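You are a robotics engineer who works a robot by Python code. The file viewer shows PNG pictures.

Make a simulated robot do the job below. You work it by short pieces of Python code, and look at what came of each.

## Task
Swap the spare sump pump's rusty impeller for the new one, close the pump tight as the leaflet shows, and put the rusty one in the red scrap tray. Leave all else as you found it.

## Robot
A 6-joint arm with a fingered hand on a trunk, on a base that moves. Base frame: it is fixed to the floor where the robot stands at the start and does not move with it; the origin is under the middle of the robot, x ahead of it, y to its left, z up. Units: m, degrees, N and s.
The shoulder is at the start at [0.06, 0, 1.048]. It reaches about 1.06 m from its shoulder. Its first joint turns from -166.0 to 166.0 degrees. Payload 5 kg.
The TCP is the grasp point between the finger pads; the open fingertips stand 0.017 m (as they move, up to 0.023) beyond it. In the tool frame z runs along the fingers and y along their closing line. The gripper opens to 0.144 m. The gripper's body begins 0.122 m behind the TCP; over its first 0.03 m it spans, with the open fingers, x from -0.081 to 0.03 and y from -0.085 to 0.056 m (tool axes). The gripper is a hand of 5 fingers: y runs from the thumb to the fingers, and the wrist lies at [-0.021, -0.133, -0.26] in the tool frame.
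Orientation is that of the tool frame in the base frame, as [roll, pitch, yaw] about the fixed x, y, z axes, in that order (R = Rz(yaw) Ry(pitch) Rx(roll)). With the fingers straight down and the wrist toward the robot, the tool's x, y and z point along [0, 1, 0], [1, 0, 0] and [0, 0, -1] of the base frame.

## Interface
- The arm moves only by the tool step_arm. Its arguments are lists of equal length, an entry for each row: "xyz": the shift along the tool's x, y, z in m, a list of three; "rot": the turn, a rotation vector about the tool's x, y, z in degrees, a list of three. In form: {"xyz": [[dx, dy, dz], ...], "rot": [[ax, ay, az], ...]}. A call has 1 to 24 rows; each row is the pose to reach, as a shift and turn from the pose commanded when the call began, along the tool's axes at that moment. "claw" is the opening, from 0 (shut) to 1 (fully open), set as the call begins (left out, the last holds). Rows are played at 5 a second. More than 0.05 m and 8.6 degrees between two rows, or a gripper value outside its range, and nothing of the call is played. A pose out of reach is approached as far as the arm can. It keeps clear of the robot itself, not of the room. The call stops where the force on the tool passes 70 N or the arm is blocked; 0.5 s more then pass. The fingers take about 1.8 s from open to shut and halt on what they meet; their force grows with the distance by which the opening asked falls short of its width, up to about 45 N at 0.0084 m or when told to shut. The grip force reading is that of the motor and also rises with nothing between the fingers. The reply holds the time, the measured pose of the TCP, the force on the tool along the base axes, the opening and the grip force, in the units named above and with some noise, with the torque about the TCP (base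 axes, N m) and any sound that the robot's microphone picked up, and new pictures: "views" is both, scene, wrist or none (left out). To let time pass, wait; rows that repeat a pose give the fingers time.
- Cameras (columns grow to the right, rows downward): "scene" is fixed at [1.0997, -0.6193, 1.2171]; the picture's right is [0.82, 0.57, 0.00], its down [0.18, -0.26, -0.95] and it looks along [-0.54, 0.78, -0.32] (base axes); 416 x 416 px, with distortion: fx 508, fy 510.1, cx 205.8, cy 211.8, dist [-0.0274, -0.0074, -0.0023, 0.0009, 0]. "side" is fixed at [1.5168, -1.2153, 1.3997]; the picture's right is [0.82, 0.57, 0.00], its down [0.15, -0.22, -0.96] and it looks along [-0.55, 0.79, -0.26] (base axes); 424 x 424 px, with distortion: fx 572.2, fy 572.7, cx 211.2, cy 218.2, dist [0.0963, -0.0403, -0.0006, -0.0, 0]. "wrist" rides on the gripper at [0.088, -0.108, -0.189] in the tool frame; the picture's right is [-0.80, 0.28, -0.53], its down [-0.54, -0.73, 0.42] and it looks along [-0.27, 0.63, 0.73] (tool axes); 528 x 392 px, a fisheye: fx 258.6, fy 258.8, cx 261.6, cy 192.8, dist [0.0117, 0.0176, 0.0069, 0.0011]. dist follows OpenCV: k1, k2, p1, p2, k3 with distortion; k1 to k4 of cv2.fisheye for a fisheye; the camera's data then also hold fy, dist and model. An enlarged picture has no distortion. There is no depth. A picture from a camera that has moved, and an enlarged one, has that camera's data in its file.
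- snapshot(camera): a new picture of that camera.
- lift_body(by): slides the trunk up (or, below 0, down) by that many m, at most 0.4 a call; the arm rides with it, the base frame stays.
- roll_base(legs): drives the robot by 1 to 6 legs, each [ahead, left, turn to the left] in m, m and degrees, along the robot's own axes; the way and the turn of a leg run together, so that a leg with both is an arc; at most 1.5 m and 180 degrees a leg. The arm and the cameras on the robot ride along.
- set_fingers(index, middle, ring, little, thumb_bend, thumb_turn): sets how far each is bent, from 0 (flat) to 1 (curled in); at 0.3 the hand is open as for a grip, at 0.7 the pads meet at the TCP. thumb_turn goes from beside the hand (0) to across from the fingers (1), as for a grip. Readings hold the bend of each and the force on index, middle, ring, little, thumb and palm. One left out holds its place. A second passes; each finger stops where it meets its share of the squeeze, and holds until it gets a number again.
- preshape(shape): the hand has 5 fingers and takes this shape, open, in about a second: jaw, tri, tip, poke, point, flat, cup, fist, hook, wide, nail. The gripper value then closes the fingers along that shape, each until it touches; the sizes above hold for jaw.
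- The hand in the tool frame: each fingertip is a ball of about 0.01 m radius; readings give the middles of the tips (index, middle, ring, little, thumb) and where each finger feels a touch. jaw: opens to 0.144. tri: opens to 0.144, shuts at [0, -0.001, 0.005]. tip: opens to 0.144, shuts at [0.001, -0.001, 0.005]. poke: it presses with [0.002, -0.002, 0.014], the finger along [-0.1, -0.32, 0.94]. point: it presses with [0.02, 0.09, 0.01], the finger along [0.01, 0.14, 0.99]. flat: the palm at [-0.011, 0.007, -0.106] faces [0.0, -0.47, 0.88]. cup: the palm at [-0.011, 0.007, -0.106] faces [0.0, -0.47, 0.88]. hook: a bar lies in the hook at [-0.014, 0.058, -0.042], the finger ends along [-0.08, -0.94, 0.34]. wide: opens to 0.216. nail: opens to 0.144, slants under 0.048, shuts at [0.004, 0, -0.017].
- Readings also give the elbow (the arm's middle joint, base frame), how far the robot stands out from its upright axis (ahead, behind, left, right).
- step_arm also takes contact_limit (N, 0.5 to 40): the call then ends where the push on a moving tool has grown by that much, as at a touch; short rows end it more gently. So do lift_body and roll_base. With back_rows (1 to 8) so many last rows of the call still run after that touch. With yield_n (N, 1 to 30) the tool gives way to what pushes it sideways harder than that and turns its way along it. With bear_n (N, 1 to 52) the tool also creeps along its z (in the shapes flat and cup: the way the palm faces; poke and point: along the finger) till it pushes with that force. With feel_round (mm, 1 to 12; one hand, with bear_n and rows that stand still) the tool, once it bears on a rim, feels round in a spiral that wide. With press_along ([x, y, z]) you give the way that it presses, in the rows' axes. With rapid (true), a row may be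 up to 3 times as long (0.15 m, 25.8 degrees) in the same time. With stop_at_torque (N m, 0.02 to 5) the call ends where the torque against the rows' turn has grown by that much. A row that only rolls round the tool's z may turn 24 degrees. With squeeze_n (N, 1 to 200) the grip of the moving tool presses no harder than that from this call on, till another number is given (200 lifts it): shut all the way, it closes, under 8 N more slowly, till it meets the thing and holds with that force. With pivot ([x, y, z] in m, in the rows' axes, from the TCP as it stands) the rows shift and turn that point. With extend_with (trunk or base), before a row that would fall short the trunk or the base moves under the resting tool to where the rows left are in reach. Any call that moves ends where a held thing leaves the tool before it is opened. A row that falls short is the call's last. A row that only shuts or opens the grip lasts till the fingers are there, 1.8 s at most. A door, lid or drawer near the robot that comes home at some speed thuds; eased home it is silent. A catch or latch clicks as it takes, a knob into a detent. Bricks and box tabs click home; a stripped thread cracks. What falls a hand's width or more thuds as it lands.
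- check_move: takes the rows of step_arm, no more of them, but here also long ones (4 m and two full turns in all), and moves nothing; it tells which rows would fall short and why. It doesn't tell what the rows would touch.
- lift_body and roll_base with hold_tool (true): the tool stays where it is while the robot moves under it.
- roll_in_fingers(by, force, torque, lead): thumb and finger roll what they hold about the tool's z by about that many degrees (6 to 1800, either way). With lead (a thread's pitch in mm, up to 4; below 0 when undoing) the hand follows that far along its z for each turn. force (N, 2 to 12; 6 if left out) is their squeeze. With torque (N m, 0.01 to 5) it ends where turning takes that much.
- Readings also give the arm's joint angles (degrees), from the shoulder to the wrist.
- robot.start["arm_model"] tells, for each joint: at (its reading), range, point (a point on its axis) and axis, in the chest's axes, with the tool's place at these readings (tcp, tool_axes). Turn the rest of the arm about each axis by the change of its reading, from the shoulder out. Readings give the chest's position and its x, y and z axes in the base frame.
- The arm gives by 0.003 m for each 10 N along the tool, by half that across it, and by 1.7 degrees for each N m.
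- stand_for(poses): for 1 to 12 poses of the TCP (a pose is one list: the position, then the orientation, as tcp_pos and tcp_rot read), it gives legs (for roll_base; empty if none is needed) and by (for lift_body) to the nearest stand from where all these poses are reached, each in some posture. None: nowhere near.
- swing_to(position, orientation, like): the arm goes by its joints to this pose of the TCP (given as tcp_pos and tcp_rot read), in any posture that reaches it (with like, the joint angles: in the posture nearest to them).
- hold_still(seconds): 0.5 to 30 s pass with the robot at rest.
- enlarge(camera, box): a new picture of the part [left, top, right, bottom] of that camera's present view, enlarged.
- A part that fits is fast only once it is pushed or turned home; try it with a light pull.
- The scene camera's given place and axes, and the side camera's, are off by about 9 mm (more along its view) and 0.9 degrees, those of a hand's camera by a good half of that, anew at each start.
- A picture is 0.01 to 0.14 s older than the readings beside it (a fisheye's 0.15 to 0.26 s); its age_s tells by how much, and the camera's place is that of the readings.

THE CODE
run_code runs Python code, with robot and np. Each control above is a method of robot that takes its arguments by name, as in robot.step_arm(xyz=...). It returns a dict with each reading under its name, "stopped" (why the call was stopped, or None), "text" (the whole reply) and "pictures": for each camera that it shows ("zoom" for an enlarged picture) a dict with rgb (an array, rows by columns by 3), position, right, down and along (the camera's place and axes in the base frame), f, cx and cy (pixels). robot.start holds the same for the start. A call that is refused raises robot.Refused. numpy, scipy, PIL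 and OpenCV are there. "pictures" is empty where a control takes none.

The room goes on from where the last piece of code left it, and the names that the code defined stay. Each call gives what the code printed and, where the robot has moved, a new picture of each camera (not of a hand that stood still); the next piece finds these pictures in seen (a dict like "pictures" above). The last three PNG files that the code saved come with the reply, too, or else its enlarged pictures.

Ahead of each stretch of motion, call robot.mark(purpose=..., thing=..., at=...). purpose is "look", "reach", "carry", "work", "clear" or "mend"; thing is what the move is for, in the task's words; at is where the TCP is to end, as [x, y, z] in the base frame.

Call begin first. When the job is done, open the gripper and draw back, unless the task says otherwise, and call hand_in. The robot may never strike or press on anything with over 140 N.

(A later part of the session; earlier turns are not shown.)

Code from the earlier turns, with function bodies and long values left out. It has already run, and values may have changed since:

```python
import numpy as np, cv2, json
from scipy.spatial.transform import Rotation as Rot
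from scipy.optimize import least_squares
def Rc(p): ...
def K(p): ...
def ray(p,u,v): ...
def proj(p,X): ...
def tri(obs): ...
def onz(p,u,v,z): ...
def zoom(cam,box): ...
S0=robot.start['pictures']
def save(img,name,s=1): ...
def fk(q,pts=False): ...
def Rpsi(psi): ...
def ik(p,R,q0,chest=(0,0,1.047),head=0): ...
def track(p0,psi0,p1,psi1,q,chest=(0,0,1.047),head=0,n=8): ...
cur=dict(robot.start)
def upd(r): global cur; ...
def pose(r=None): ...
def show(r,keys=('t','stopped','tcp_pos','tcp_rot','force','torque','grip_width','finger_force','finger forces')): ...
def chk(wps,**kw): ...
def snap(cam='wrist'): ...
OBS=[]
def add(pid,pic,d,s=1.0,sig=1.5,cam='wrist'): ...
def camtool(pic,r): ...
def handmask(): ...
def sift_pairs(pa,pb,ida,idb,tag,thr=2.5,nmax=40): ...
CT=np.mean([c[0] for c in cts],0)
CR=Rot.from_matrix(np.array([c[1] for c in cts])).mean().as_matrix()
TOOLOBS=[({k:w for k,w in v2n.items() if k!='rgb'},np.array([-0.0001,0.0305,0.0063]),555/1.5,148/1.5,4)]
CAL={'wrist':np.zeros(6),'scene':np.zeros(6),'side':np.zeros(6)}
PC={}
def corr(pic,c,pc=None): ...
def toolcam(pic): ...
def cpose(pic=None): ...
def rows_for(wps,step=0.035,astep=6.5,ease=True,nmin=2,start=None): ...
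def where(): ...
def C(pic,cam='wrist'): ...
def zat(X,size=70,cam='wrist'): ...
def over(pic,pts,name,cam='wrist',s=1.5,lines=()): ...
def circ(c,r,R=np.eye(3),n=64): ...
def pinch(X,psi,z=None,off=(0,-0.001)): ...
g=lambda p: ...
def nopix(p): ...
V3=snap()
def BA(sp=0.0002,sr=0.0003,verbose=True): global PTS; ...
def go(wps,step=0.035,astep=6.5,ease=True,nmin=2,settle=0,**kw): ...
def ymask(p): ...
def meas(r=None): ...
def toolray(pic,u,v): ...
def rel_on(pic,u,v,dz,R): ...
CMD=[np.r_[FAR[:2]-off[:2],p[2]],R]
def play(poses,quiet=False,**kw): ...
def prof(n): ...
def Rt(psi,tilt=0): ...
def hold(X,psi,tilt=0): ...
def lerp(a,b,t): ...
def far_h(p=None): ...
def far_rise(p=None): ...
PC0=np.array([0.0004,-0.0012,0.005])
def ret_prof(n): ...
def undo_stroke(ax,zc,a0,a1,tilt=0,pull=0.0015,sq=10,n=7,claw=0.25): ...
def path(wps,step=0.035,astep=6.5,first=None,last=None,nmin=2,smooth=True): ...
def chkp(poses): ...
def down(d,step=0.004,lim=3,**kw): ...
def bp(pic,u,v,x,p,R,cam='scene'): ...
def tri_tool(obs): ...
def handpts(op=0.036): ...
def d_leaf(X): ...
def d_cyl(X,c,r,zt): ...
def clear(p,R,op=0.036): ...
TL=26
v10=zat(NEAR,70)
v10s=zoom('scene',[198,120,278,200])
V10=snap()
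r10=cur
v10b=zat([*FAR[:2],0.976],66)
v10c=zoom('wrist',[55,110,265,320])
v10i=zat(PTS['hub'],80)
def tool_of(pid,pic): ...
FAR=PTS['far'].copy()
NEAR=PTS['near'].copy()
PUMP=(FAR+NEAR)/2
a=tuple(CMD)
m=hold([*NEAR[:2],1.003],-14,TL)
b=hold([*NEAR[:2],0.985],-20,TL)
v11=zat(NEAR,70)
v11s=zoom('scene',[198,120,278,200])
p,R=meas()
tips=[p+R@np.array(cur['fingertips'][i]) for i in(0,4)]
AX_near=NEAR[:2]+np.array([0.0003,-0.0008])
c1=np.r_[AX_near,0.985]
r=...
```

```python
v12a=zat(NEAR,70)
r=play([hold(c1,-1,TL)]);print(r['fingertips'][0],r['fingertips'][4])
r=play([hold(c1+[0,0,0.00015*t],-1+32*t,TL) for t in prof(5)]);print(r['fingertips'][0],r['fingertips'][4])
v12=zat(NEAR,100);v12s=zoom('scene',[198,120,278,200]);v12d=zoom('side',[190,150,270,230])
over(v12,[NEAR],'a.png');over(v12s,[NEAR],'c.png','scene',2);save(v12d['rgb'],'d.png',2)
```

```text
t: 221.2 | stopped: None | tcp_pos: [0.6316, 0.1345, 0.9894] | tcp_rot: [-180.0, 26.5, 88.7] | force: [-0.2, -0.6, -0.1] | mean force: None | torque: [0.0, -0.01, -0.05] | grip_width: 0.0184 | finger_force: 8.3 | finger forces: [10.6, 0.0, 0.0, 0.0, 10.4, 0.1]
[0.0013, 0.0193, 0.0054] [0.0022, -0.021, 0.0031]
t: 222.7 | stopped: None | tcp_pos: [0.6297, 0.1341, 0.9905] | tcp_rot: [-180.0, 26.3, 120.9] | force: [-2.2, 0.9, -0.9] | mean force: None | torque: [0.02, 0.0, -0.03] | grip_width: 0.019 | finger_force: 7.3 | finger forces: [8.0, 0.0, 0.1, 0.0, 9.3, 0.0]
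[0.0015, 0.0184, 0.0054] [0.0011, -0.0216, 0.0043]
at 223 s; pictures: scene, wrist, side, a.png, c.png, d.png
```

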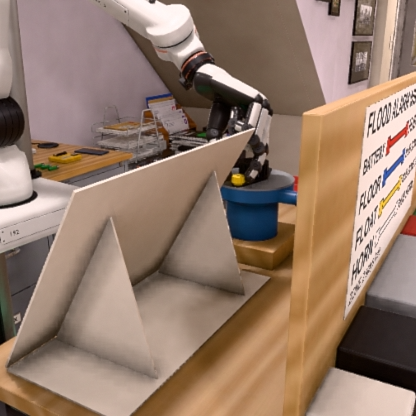

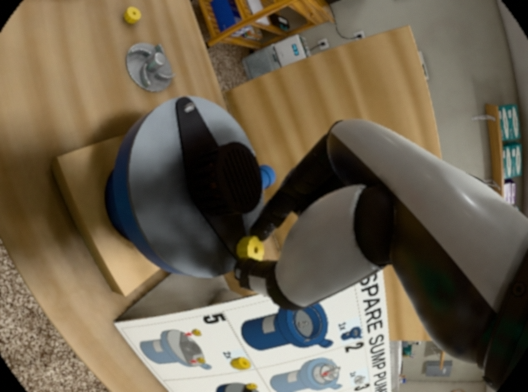

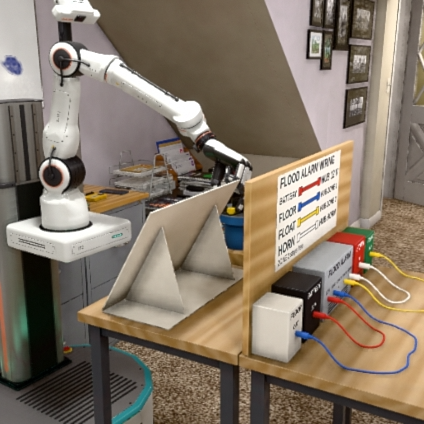

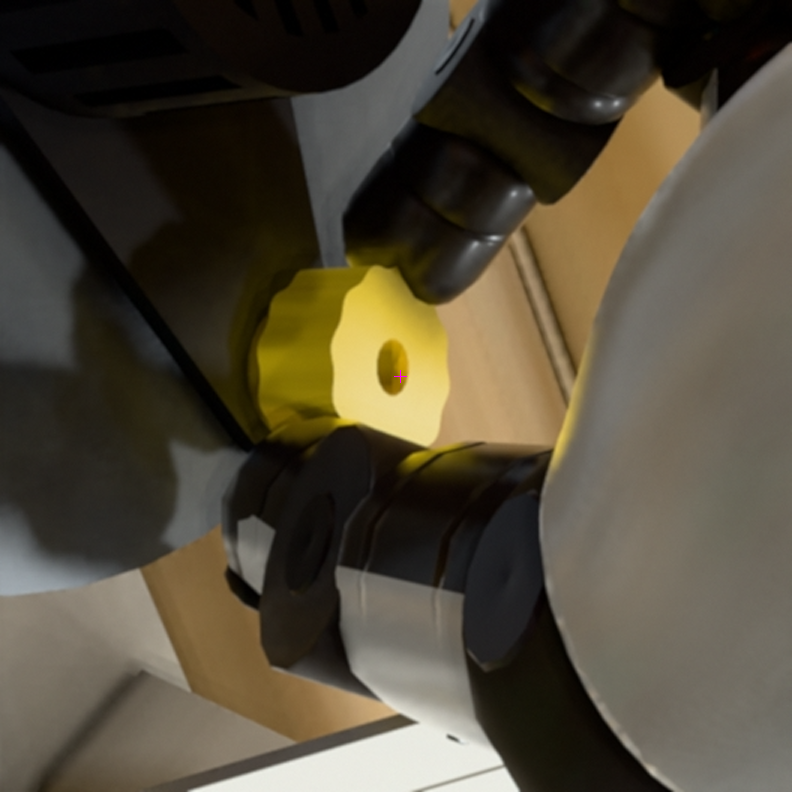

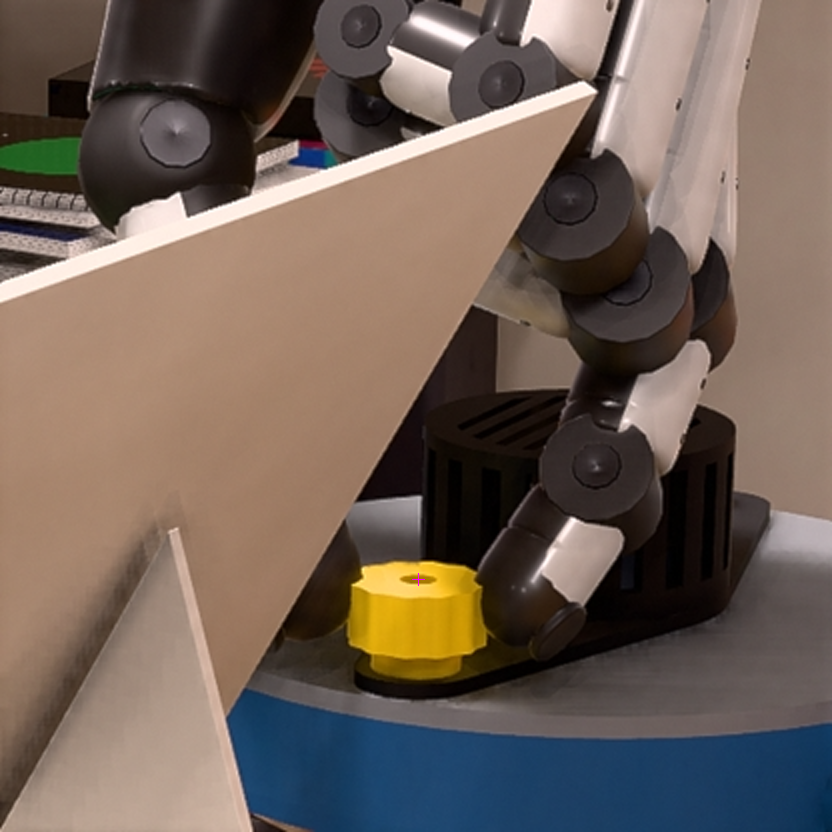

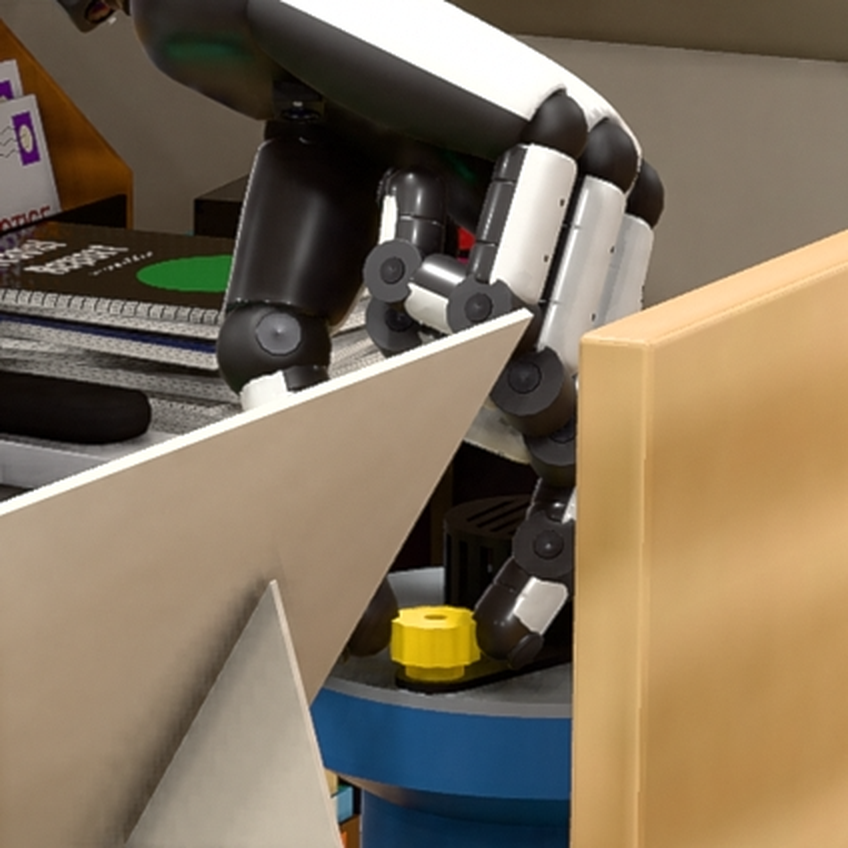

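```python
def near_h(p=None):
    p=p or zoom('scene',[198,120,278,200])
    m=ymask(p)[240:300,202:216].mean(1)
    i=np.argmax(m>0.5);return 240+i+2-m[max(0,i-4):i+2].sum()/max(m[i+1:i+3].mean(),.3)
hn0=near_h(v10s)
def near_rise(p=None): return (hn0-near_h(p))*0.915/2650/0.97
print(hn0,[round(near_rise(p)*1000,2) for p in(v11s,v12s)])
def leaf_corner():
    p=zoom('scene',[198,120,278,200]);g=cv2.cvtColor(p['rgb'],cv2.COLOR_RGB2GRAY).astype(np.float32)
    g0=cv2.cvtColor(v10s['rgb'],cv2.COLOR_RGB2GRAY).astype(np.float32)
    m=cv2.matchTemplate(g[250:330,40:130],g0[258:322,48:122],cv2.TM_CCOEFF_NORMED);return np.array(cv2.minMaxLoc(m)[3])-8
def undo_stroke(ax,zc,a0,a1,tilt=0,pull=0.0015,sq=10,n=7,claw=0.25,a_now=None):
    c_now=(CMD[0]+CMD[1]@PC0);s=a1 if a_now is None else a_now
    r=play([hold(c_now*(1-t)+np.r_[ax,zc]*t,s+(a0-s)*t,tilt) for t in ret_prof(n+(1 if tilt else 0))],claw=claw,quiet=True)
    if r['stopped']: show(r);return r
    w=r['grip_width'];f0=r['force']
    r=play([tuple(CMD)],claw=0,squeeze_n=sq,quiet=True);tp=np.array(r['fingertips']);g=r['grip_width']
    if r['stopped']: show(r);return r
    dz=(a1-a0)/360*0.001+pull
    r=play([hold([*ax,zc+t*dz],a0+(a1-a0)*t,tilt) for t in prof(n)],quiet=True)
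    print(r['t'],r['stopped'],'open',w,'F0',f0,'grip',g,'mid',((tp[0]+tp[4])/2).round(4),'F',r['force'],'Tz',r['torque'][2],r['tcp_pos'],end=' ')
    return r
rise=near_rise(v12s);turnedN=51;a_now=31
AX_near=NEAR[:2]+np.array([0.0,-0.0006])
for k in range(6):
    r=undo_stroke(AX_near,NEAR[2]+rise-0.0042,-20,34,TL,pull=0.001,n=8,claw=0.24,a_now=a_now);a_now=34
    if r['stopped']: break
    turnedN+=54;nr=near_rise();print('rise',round(nr*1000,2),leaf_corner())
    d=nr-rise;rise=nr
    if d>0.00065 or d<-0.0003 or np.linalg.norm(r['force'])>9: print('check');break
v12=zat(NEAR,100);v12s=zoom('scene',[198,120,278,200])
over(v12,[NEAR],'a.png');over(v12s,[NEAR],'c.png','scene',2)
```

```text
280.64642857142854 [np.float64(0.09), np.float64(0.13)]
228.7 None open 0.0341 F0 [-0.7, 0.4, -0.4] grip 0.0186 mid [ 0.0006 -0.0009  0.0048] F [-0.8, -0.2, -1.2] Tz 0.0 [0.6301, 0.1336, 0.991] rise 0.24 [0 0]
235.0 None open 0.0351 F0 [-0.1, -0.1, -0.1] grip 0.0194 mid [ 0.0002 -0.0009  0.0049] F [-2.7, -1.2, -0.4] Tz -0.03 [0.6294, 0.1331, 0.9912] rise 0.35 [0 0]
240.6 None open 0.035 F0 [-1.0, -0.1, 0.0] grip 0.0203 mid [ 0.0006 -0.0002  0.0042] F [-1.8, -2.1, -0.3] Tz -0.03 [0.6291, 0.1339, 0.9914] rise 0.59 [0 0]
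246.4 None open 0.0348 F0 [0.6, 0.3, -0.2] grip 0.0195 mid [ 0.0006 -0.0006  0.0046] F [-3.7, -1.9, 0.1] Tz -0.01 [0.6305, 0.1323, 0.9913] rise 0.69 [0 0]
253.7 None open 0.0343 F0 [-0.5, -0.1, -0.2] grip 0.0197 mid [ 0.0006 -0.0006  0.0054] F [1.1, -1.2, -1.9] Tz -0.05 [0.6302, 0.1336, 0.9912] rise 0.82 [0 0]
259.6 None open 0.0341 F0 [0.7, -0.4, 0.1] grip 0.0214 mid [ 0.0009 -0.0017  0.0044] F [1.5, -0.9, 0.2] Tz -0.04 [0.6303, 0.1342, 0.9915] rise 0.99 [0 0]
at 260 s; pictures: scene, wrist, side, a.png, c.png
```

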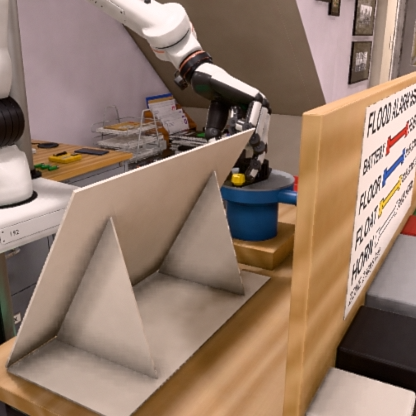

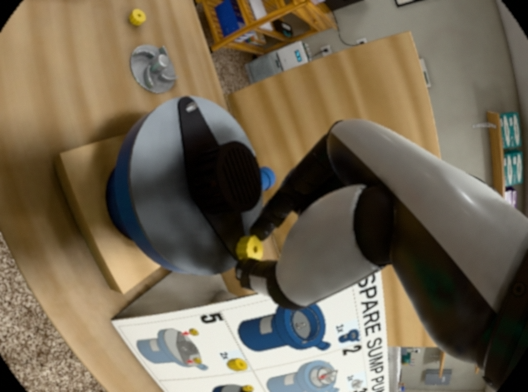

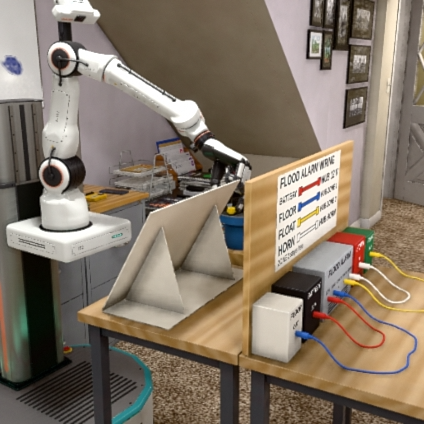

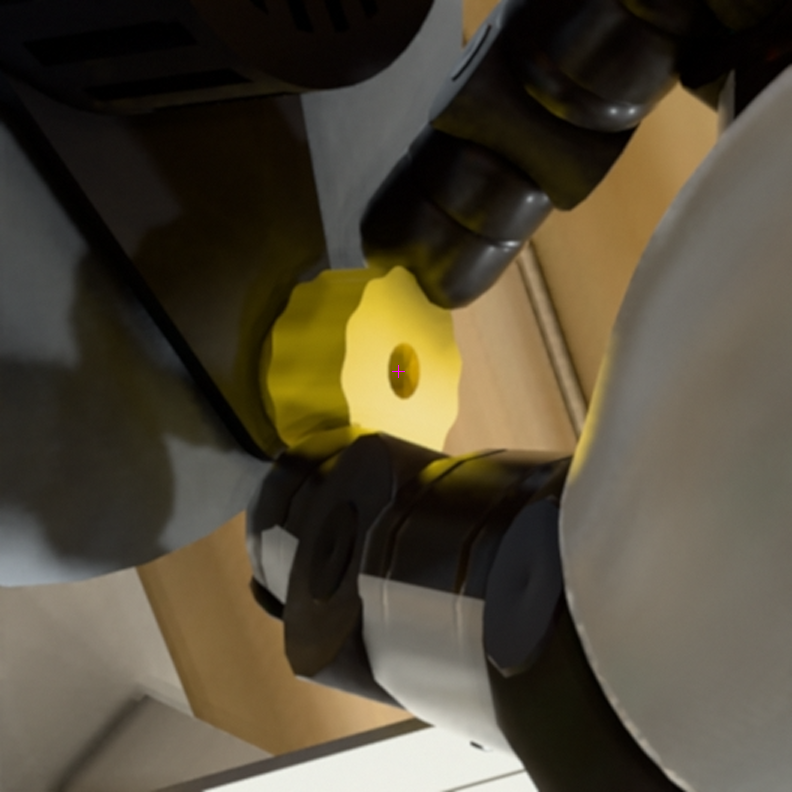

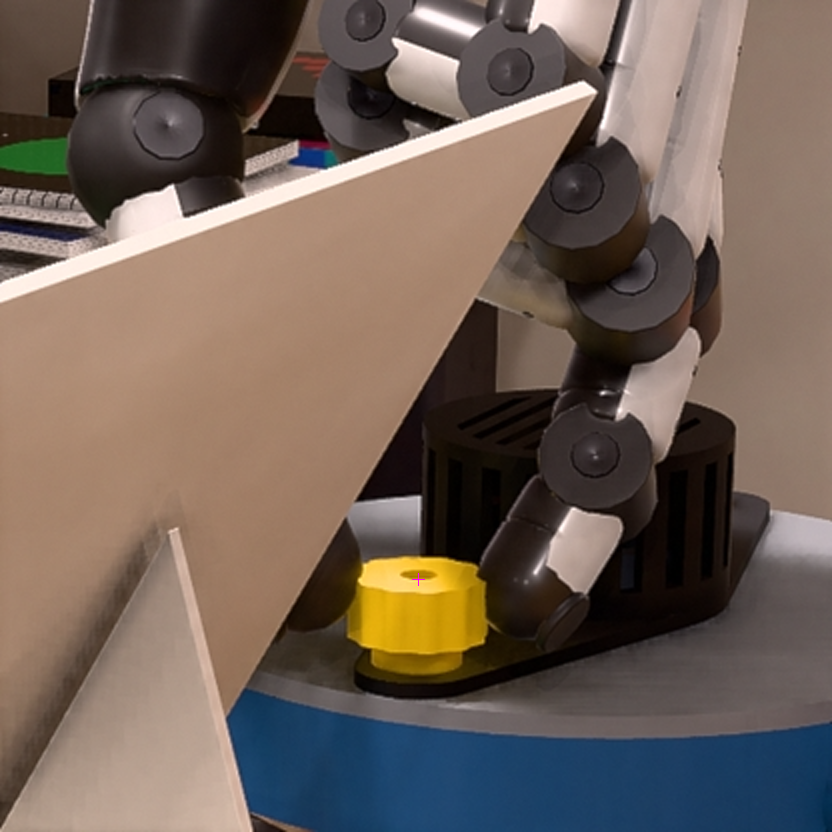

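```python
for k in range(12):
    r=undo_stroke(AX_near,NEAR[2]+rise-0.005,-20,34,TL,pull=0.001 if rise<0.0033 else 0.002,n=8,claw=0.24)
    if r['stopped']: break
    turnedN+=54;nr=near_rise();print('rise',round(nr*1000,2),leaf_corner())
    d=nr-rise;rise=nr
    if d>0.0006 or d<-0.0003 or np.linalg.norm(r['force'])>9: print('check');break
print(turnedN)
```

```text
265.3 None open 0.0332 F0 [0.3, 0.2, -0.4] grip 0.0218 mid [ 0.     -0.0013  0.0049] F [-1.2, -1.3, -0.4] Tz -0.05 [0.6302, 0.1342, 0.9909] rise 1.11 [0 0]
270.6 None open 0.0337 F0 [-0.1, -0.6, -0.6] grip 0.02 mid [ 0.0006 -0.0016  0.0051] F [2.7, 0.4, 0.4] Tz -0.01 [0.6295, 0.1344, 0.9916] rise 1.24 [0 0]
277.1 None open 0.0363 F0 [-0.3, 0.3, 0.1] grip 0.0207 mid [ 0.0004 -0.0012  0.0052] F [1.2, -1.5, -0.3] Tz 0.0 [0.6288, 0.1349, 0.9901] rise 1.36 [0 0]
283.0 None open 0.0347 F0 [0.0, 0.1, 0.5] grip 0.0211 mid [ 0.001  -0.0004  0.0049] F [-0.6, -0.4, -0.6] Tz -0.08 [0.63, 0.1351, 0.9917] rise 1.56 [0 0]
290.0 None open 0.0359 F0 [-0.4, -0.3, 0.7] grip 0.0216 mid [0.0007 0.0002 0.0056] F [-1.4, -2.7, 0.3] Tz -0.03 [0.6298, 0.1332, 0.9915] rise 1.62 [0 0]
295.7 None open 0.0348 F0 [0.2, -0.3, 1.3] grip 0.0197 mid [ 0.0009 -0.0004  0.0046] F [-0.4, -1.6, -0.4] Tz -0.01 [0.6289, 0.1341, 0.9907] rise 1.78 [0 0]
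301.9 None open 0.0336 F0 [0.4, 0.6, -0.1] grip 0.0194 mid [-0.0001 -0.002   0.005 ] F [1.5, 1.3, -0.8] Tz -0.03 [0.629, 0.1344, 0.9929] rise 1.97 [0 0]
307.3 None open 0.0341 F0 [-0.6, -0.4, -0.2] grip 0.0198 mid [ 0.0006 -0.002   0.0052] F [0.7, -1.9, -1.7] Tz -0.03 [0.6311, 0.1344, 0.9921] rise 2.07 [0 0]
313.7 None open 0.035 F0 [0.1, -0.7, 0.8] grip 0.0186 mid [ 0.0001 -0.0011  0.0048] F [0.6, -2.3, -0.9] Tz 0.01 [0.6302, 0.1344, 0.9917] rise 2.18 [0 0]
319.4 None open 0.0366 F0 [0.6, 0.1, 0.0] grip 0.0209 mid [ 0.0012 -0.0008  0.0048] F [-4.4, 1.5, -0.5] Tz -0.03 [0.6282, 0.1357, 0.9914] rise 2.35 [0 0]
325.6 None open 0.035 F0 [-0.2, 0.2, -0.5] grip 0.02 mid [ 0.0004 -0.0008  0.0052] F [-1.5, -1.4, -0.4] Tz -0.02 [0.6296, 0.1353, 0.9924] rise 2.47 [0 0]
332.9 None open 0.0332 F0 [0.8, 0.4, 1.0] grip 0.0225 mid [ 0.0007 -0.0013  0.004 ] F [0.7, -3.4, -0.5] Tz -0.02 [0.6291, 0.1342, 0.9925] rise 2.57 [0 0]
1023
at 333 s; pictures: scene, wrist, side, 278_zoom.png, 282_zoom.png, 283_zoom.png
```

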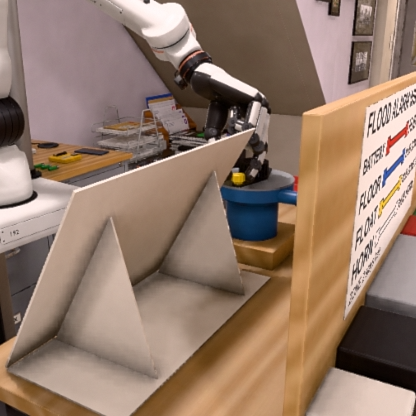

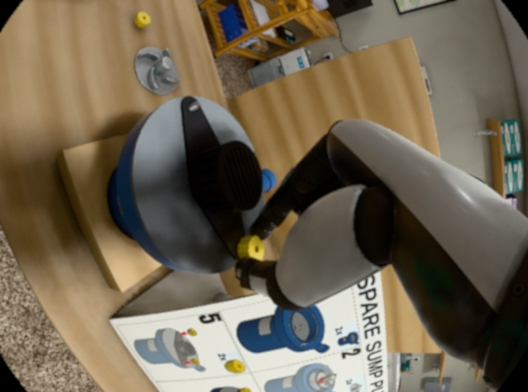

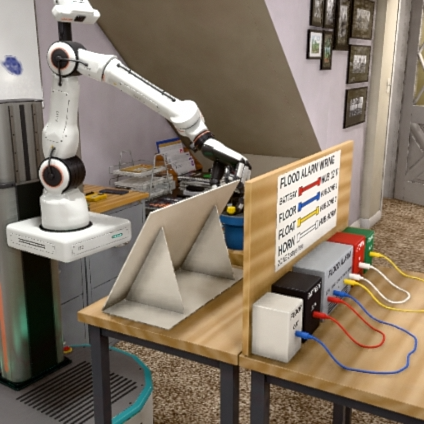

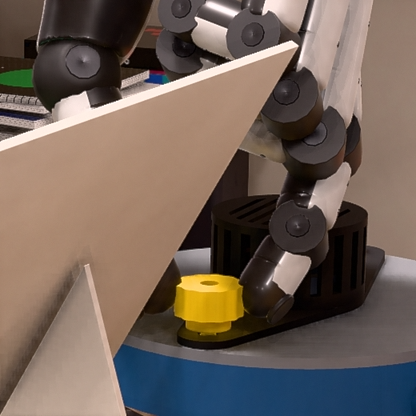

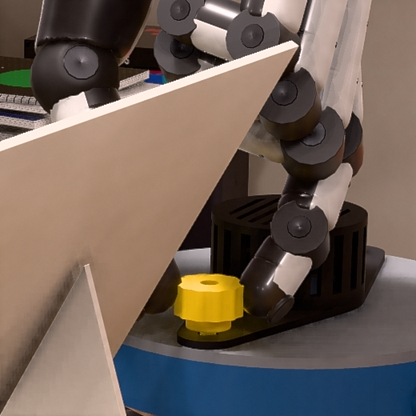

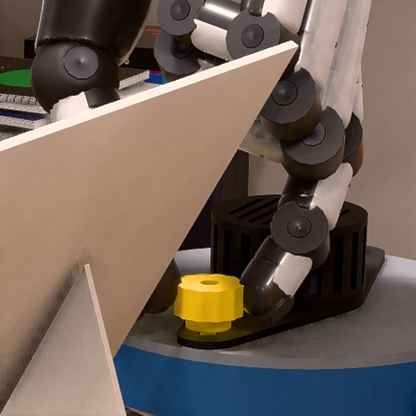

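```python
for k in range(14):
    r=undo_stroke(AX_near,NEAR[2]+rise-0.005,-20,34,TL,pull=0.001 if rise<0.0033 else 0.002,n=8,claw=0.24)
    if r['stopped']: break
    turnedN+=54;nr=near_rise();print('rise',round(nr*1000,2))
    d=nr-rise;rise=nr
    if d>0.0006 or d<-0.0003 or np.linalg.norm(r['force'])>9: print('check');break
print(turnedN,leaf_corner())
v13=zat(NEAR,70);v13s=zoom('scene',[205,140,275,210])
over(v13,[NEAR+[0,0,rise]],'a.png');over(v13s,[NEAR],'c.png','scene',2)
```

```text
339.4 None open 0.0341 F0 [0.2, -0.5, 0.5] grip 0.019 mid [ 0.0003 -0.0011  0.005 ] F [1.3, -1.5, -0.8] Tz -0.04 [0.6295, 0.135, 0.9918] rise 2.75
345.9 None open 0.034 F0 [-0.3, 0.7, -0.7] grip 0.0201 mid [-0.0002 -0.0005  0.0048] F [-2.0, 0.6, -0.1] Tz -0.02 [0.6296, 0.135, 0.9932] rise 2.92
352.2 None open 0.0333 F0 [0.0, -0.5, 0.5] grip 0.0206 mid [ 0.0006 -0.0014  0.0048] F [0.8, -0.9, -0.2] Tz -0.01 [0.6292, 0.1337, 0.9924] rise 3.02
357.7 None open 0.0374 F0 [-0.1, -0.4, 0.2] grip 0.0236 mid [ 0.0004 -0.0012  0.0036] F [0.4, -1.8, -1.6] Tz -0.08 [0.6293, 0.1334, 0.9927] rise 3.13
363.4 None open 0.0353 F0 [-0.2, -0.8, -0.5] grip 0.0212 mid [ 0.001  -0.001   0.0048] F [2.4, -1.1, 0.0] Tz 0.0 [0.6295, 0.1342, 0.9931] rise 3.3
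369.0 None open 0.0344 F0 [-0.2, 0.7, -0.5] grip 0.02 mid [ 0.0007 -0.0015  0.0052] F [-0.2, -0.3, -2.2] Tz 0.0 [0.63, 0.1348, 0.9935] rise 3.44
374.7 None open 0.0359 F0 [0.5, 0.3, 0.1] grip 0.0217 mid [ 0.0004 -0.001   0.0042] F [0.8, -0.3, -3.7] Tz -0.02 [0.6286, 0.1339, 0.9924] rise 3.6
380.0 None open 0.034 F0 [-0.2, -0.1, 0.3] grip 0.0204 mid [ 0.0004 -0.0003  0.0053] F [-0.2, -0.5, 0.0] Tz -0.06 [0.6289, 0.1338, 0.9942] rise 3.76
385.6 None open 0.0337 F0 [-0.5, 0.4, 1.1] grip 0.02 mid [ 0.0002 -0.0013  0.0048] F [-1.5, 0.1, 0.1] Tz -0.04 [0.6299, 0.1336, 0.9934] rise 3.89
391.5 None open 0.033 F0 [-0.1, -0.6, 1.3] grip 0.0172 mid [ 0.0005 -0.0006  0.0054] F [-0.1, 0.9, 0.1] Tz 0.0 [0.6294, 0.1357, 0.9954] rise 5.92
check
1563 [0 0]
at 392 s; pictures: scene, wrist, side, a.png, c.png
```

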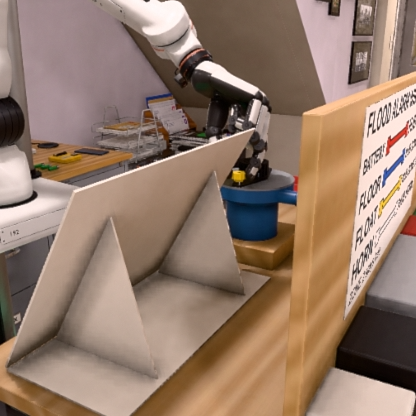

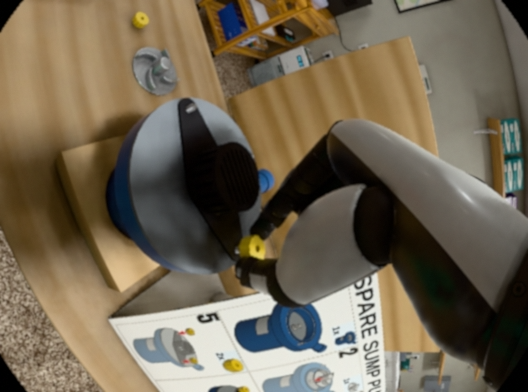

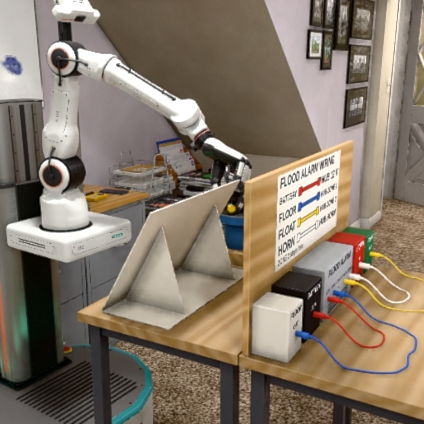

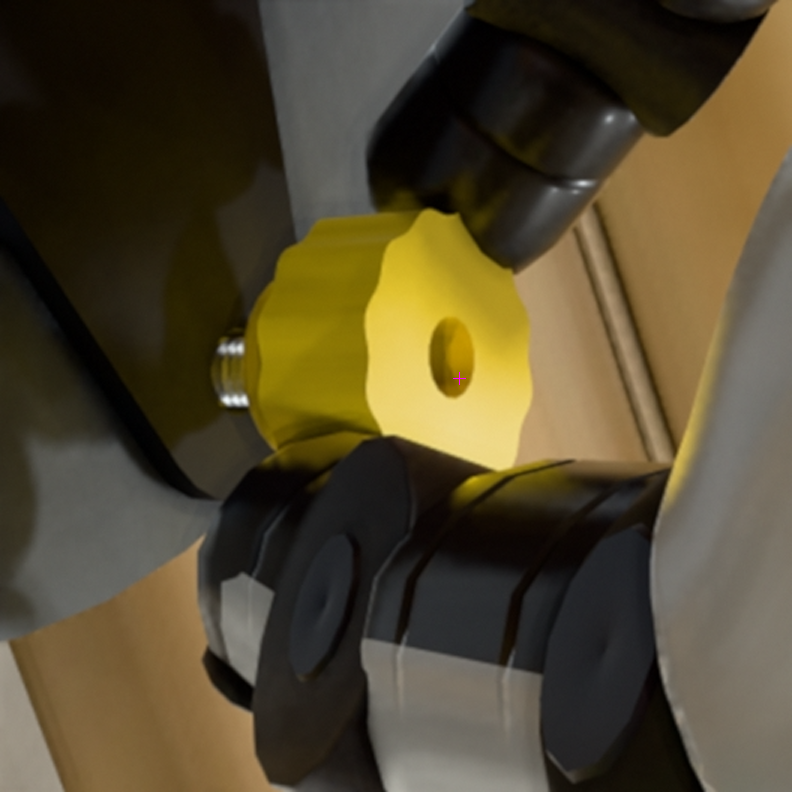

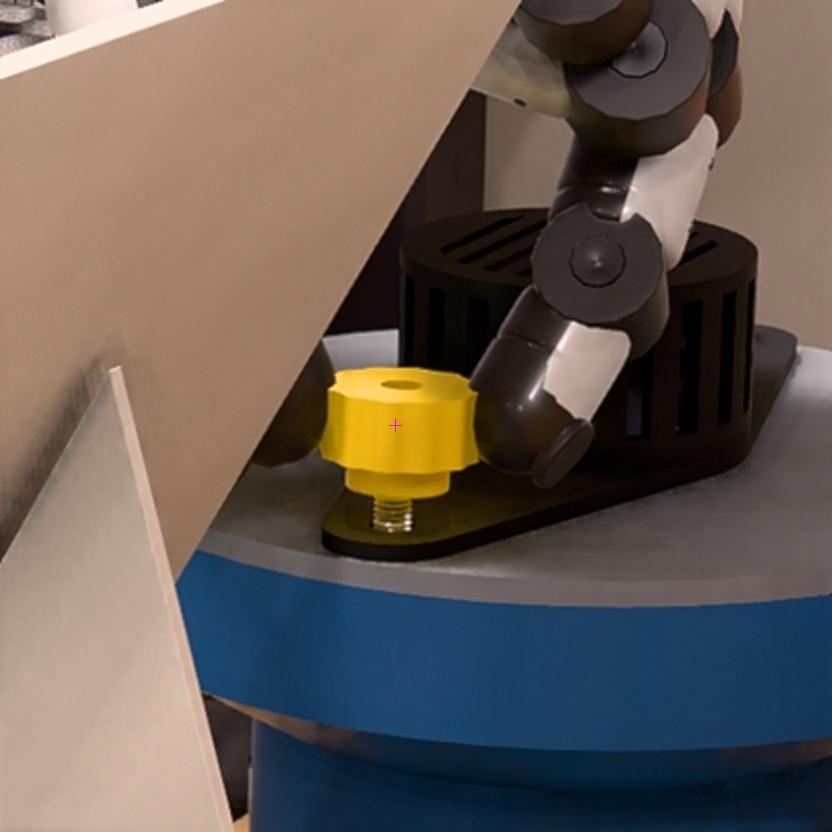

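```python
NB=np.array([0.752,0.470]);c=CMD[0]+CMD[1]@PC0
ps=path([(*hold(c+[0,0,0.02],33,TL),0.010),(*hold([0.634,0.14,1.04],32,TL),0.025),hold([0.70,0.30,1.03],34,TL),hold([*NB,0.92],34,TL),(*hold([*NB,0.848],34,TL),0.03)])
print(len(ps),[round(1000*min(clear(*x,0.02))) for x in ps]);chkp(ps)
robot.mark(purpose='carry',thing='near yellow nut',at=[0.752,0.47,0.838])
r=play(ps)
before=(CMD[0].copy(),CMD[1].copy());print(meas()[0]-CMD[0])
r=down(0.021,step=0.0035,lim=2.5);where();print(r['fingertips'],CMD[0])
v14=zat(CMD[0],70);over(v14,[],'a.png')
```

```text
18 [10, 16, 25, 32, 25, 22, 25, 48, 49, 56, 78, 102, 128, 157, 179, 179, 171, 168]
every row is in reach
t: 395.5 | stopped: None | tcp_pos: [0.7525, 0.4726, 0.8519] | tcp_rot: [-179.8, 26.2, 123.5] | force: [0.0, 0.0, 1.0] | mean force: None | torque: [-0.04, -0.02, -0.01] | grip_width: 0.0169 | finger_force: 9.4 | finger forces: [9.1, 0.0, 0.1, 0.0, 9.1, 0.0]
[ 0.0009  0.0003 -0.0009]
t: 397.2 | stopped: stopped in row 6: the force on the tool changed by as much as was asked; the commanded pose now lies on the row's line, as far along as the tool got | tcp_pos: [0.7533, 0.4727, 0.8393] | tcp_rot: [-179.9, 26.2, 123.4] | force: [-0.5, 0.1, 1.8] | mean force: None | torque: [-0.01, -0.04, 0.01] | grip_width: 0.0167 | finger_force: 10.0 | finger forces: [11.5, 0.0, 0.0, 0.0, 9.5, 0.1]
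cam-pose [0.7547 0.4738 0.8389] [-179.95   26.14  123.47] psi 33.47
[[0.0013, 0.0194, 0.0065], [-0.0124, -0.0046, -0.0832], [-0.035, -0.0071, -0.0926], [-0.0515, -0.0081, -0.1004], [-0.0002, -0.0207, 0.0043]] [0.754  0.4732 0.8391]
at 397 s; pictures: scene, wrist, side, a.png
```

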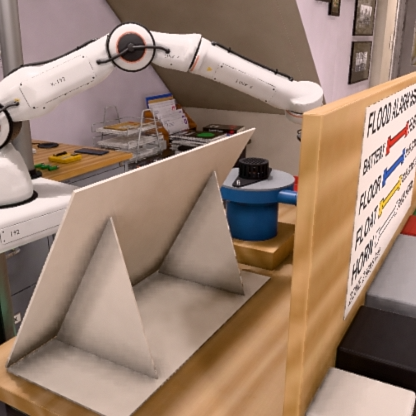

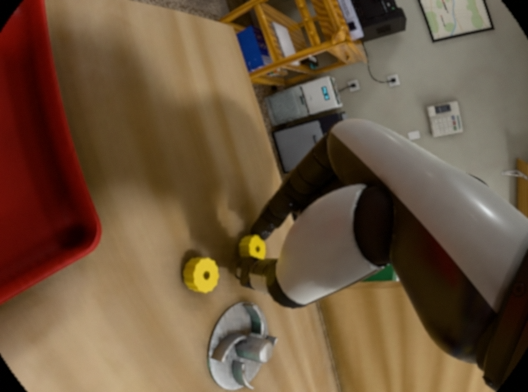

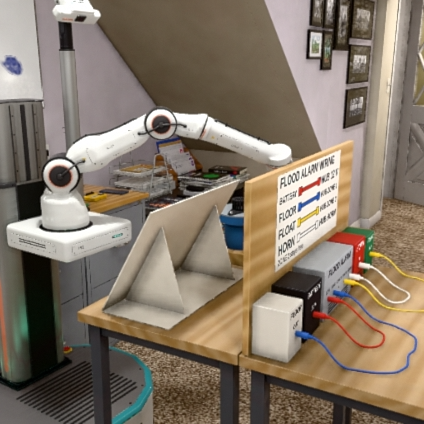

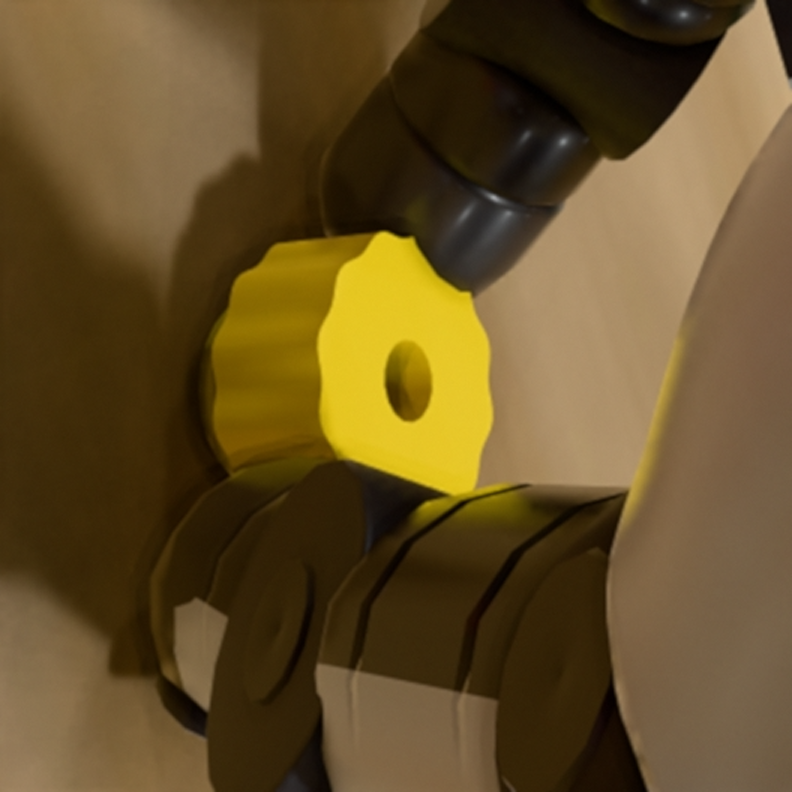

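```python
NB_pose=(CMD[0].copy(),CMD[1].copy())
v14a=zat([0.692,0.477,0.837],66);v14i=zat(PTS['hub']-[0,0,0.015],110);V14=snap()
robot.mark(purpose='clear',thing='near yellow nut',at=[0.745,0.46,0.92])
p,R=CMD[0].copy(),CMD[1]
r=play([(p,R),(p+[0,0,0.004],R),(p+[0,0,0.018],R),(p+[-0.002,-0.002,0.045],Rt(32,24)),(p+[-0.006,-0.008,0.07],Rt(30,20)),(p+[-0.008,-0.012,0.082],Rt(29,18))],claw=0.25)
v15=zat([*NB,0.837],90)
robot.mark(purpose='reach',thing='strainer',at=[0.623,0.2,1.03])
r=upd(robot.preshape(shape='tri'));print(r['fingertips'])
ps=path([(np.array([0.715,0.41,1.01]),Rt(22,10)),(np.array([0.655,0.28,1.06]),Rt(10,2)),(np.r_[PUMP[:2],1.045],Rt(6)),(np.r_[PUMP[:2],1.03],Rt(6),0.02)])
chkp(ps)
r=play(ps+[ps[-1]],claw=0.55);print(r['fingertips']);where()
v16=zoom('wrist',[130,130,370,370]);v16s=zoom('scene',[205,110,305,210])
p,R=meas();tips=[p+R@np.array(cur['fingertips'][i]) for i in(0,1,4)]
over(v16,[PTS['str']]+tips,'a.png');over(v16s,tips,'c.png','scene',2);over(v15,[],'b.png');print(CMD[0],p)
```

```text
t: 399.7 | stopped: None | tcp_pos: [0.7455, 0.4601, 0.9201] | tcp_rot: [179.9, 18.0, 119.3] | force: [-1.4, -0.1, -0.8] | mean force: None | torque: [0.02, 0.02, 0.04] | grip_width: 0.0347 | finger_force: 0.0 | finger forces: [0.0, 0.0, 0.0, 0.1, 0.0, 0.1]
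[[0.0116, 0.0768, 0.0053], [-0.013, 0.0737, 0.0057], [-0.0356, -0.0103, -0.0793], [-0.0506, -0.012, -0.0884], [0.0004, -0.0819, 0.0028]]
every row is in reach
t: 403.4 | stopped: None | tcp_pos: [0.6251, 0.1972, 1.0288] | tcp_rot: [179.9, -0.4, 96.3] | force: [-1.0, -0.5, -0.2] | mean force: None | torque: [-0.03, -0.02, -0.02] | grip_width: 0.0787 | finger_force: 0.0 | finger forces: [0.0, 0.1, 0.0, 0.0, 0.1, 0.0]
[[0.0117, 0.0506, 0.0058], [-0.0129, 0.0494, 0.0049], [-0.0359, -0.01, -0.0781], [-0.052, -0.0122, -0.0894], [0.0002, -0.0512, 0.0044]]
cam-pose [0.6243 0.1964 1.0297] [179.89  -0.51  96.36] psi 6.36
[0.623 0.2   1.03 ] [0.6247 0.1968 1.0293]
at 403 s; pictures: scene, wrist, side, a.png, c.png, b.png
```

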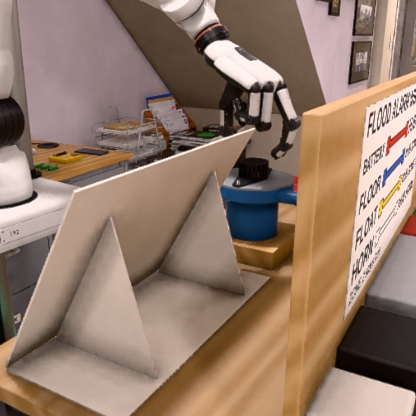

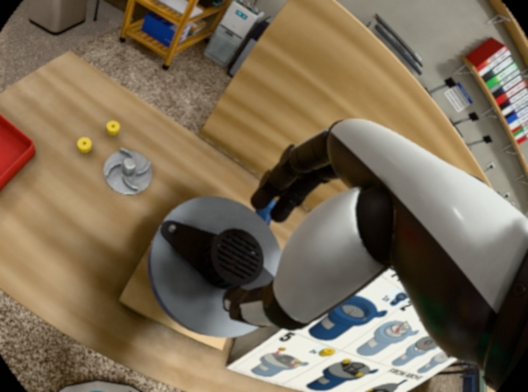

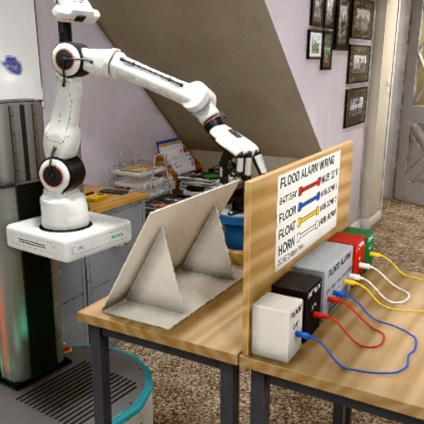

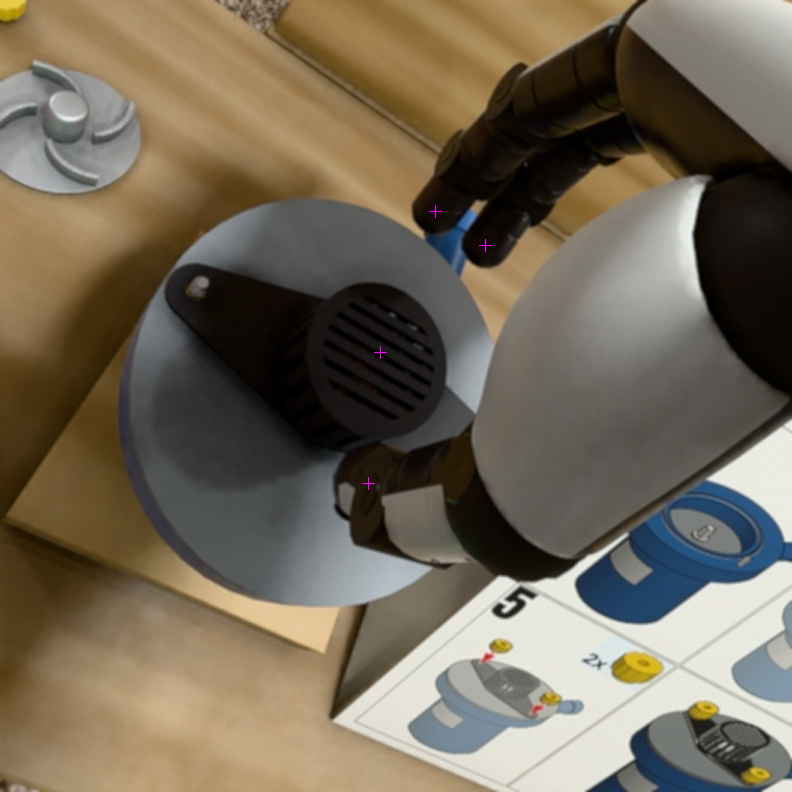

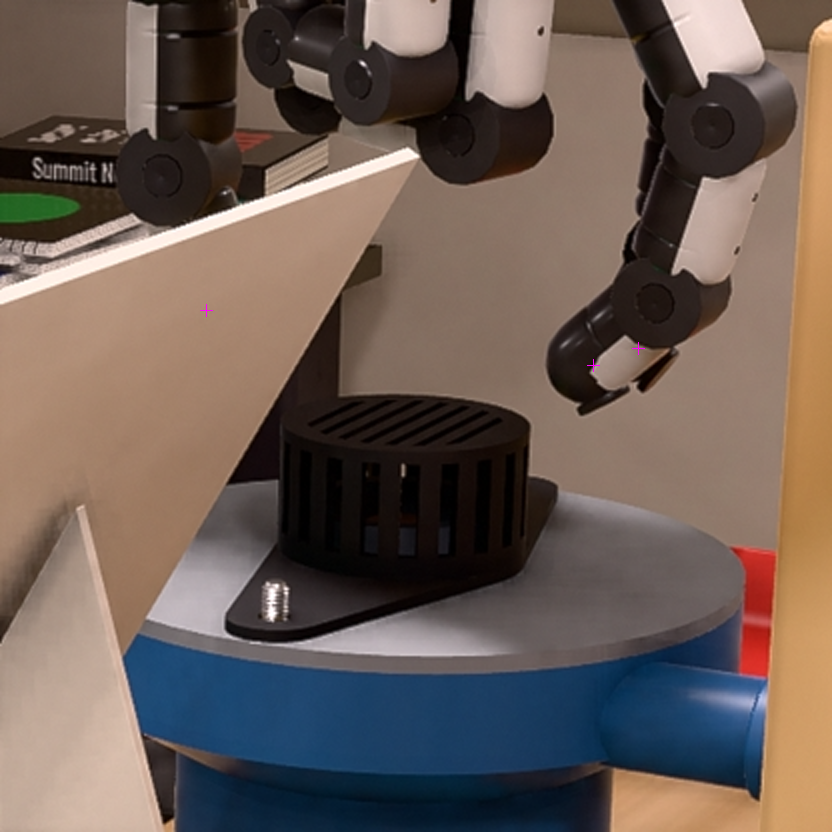

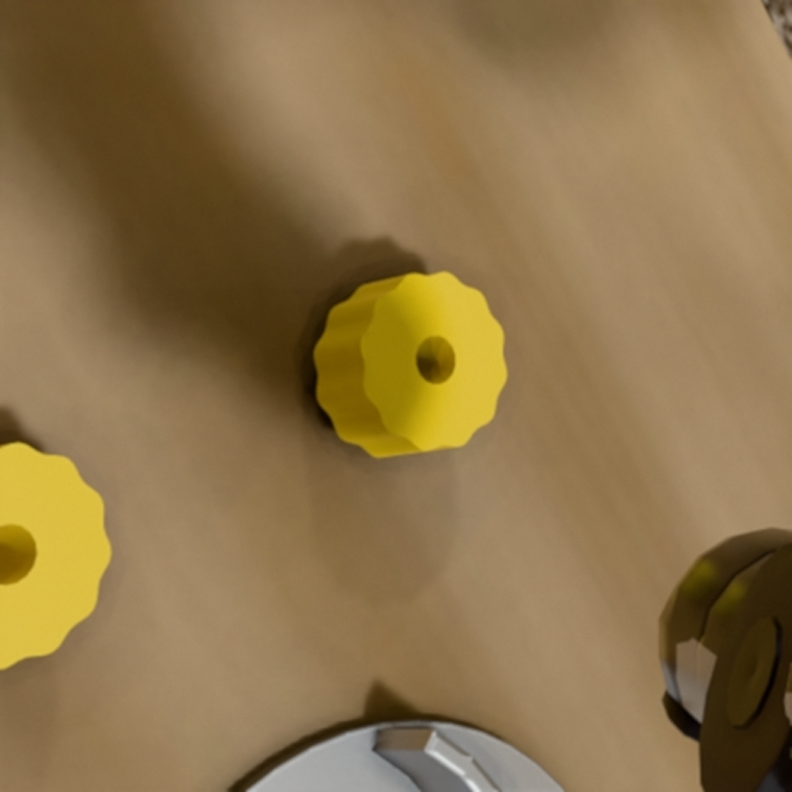

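```python
v16b=zat([*FAR[:2],0.9805],66);v16n=zat([0.72,0.43,0.837],110)
SF=np.r_[FAR[:2],0.9805];SN=np.r_[NEAR[:2],0.9805]
print('stud from v10',onz(corr(v10b,CAL['wrist'],PC[10]),464/1.5,395/1.5,0.9805))
over(v16b,[SF,PTS['blockC']],'a.png');over(v16n,[PTS[k] for k in('hub','A','B','D')],'b.png')
```

```text
stud from v10 [0.6162 0.2673 0.9805]
at 403 s; pictures: a.png, b.png
```

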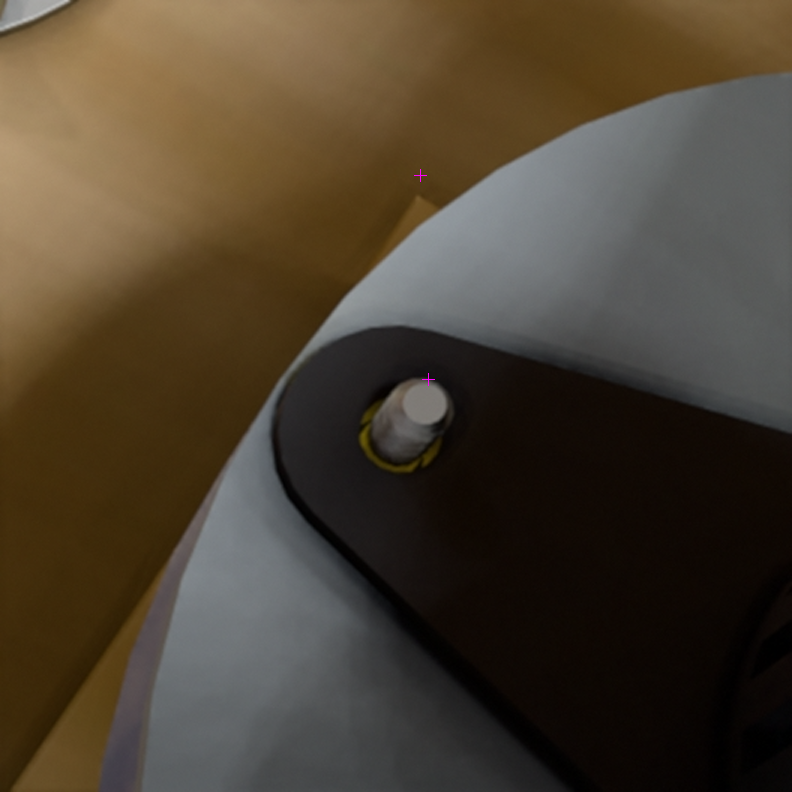

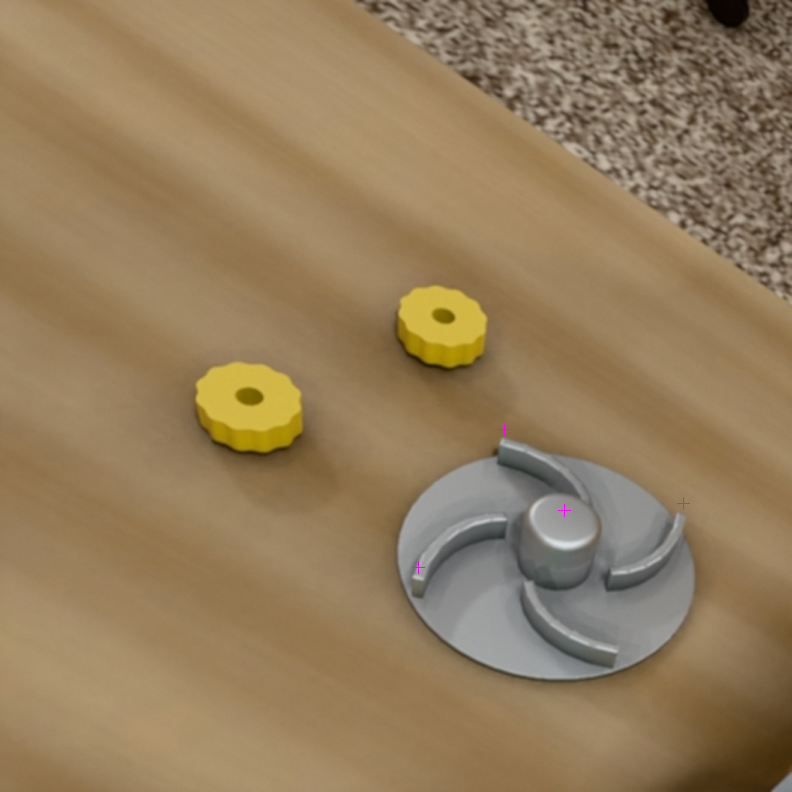

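```python
def wcam(pic,p,R):
    q=nopix(pic);q['position']=p+R@CT;q['right'],q['down'],q['along']=(R@CR).T;return corr(q,CAL['wrist'])
def locate(obs,sp=0.0008,sr=0.002,prior=None):
    p0,R0=prior or meas()
    def f(x):
        p=p0+x[:3];R=Rot.from_rotvec(x[3:]).as_matrix()@R0
        return np.concatenate([(proj(wcam(pic,p,R),X)[0]-[u/1.5,v/1.5])/s for pic,X,u,v,s in obs]+[x[:3]/sp,x[3:]/sr])
    s=least_squares(f,np.zeros(6),x_scale=1e-3);x=s.x
    print('locate dp',x[:3].round(4),'dr',np.degrees(x[3:]).round(2),'res',s.fun[:-6].round(1))
    return p0+x[:3],Rot.from_rotvec(x[3:]).as_matrix()@R0
SF=np.array([0.616,0.2674,0.9805])
p,R=locate([(v16b,SF,425,402,1),(v16b,PTS['blockC'],417,196,2),(v16n,PTS['A'],503,440,1.5),(v16n,PTS['B'],681,514,1.5),(v16n,PTS['D'],417,578,1.5),(v16,PTS['leafBL'],332,718,1.5),(v16,PTS['str'],376,360,2)],sp=0.002,sr=0.006)
print(p,Rot.from_matrix(R).as_euler('xyz',degrees=True),v16b['age_s'])
```

```text
locate dp [0.0006 0.0005 0.0027] dr [ 0.19 -0.21  0.06] res [-0.1  0.2 -0.2 -0.4 -0.1 -0.  -0.  -0.4  0.3 -0.1  0.4  0.6  0.7 -0.9]
[0.6253 0.1973 1.0319] [179.6591  -0.6226  96.3905] 0.221
at 403 s; pictures: none, as the robot has not moved
```

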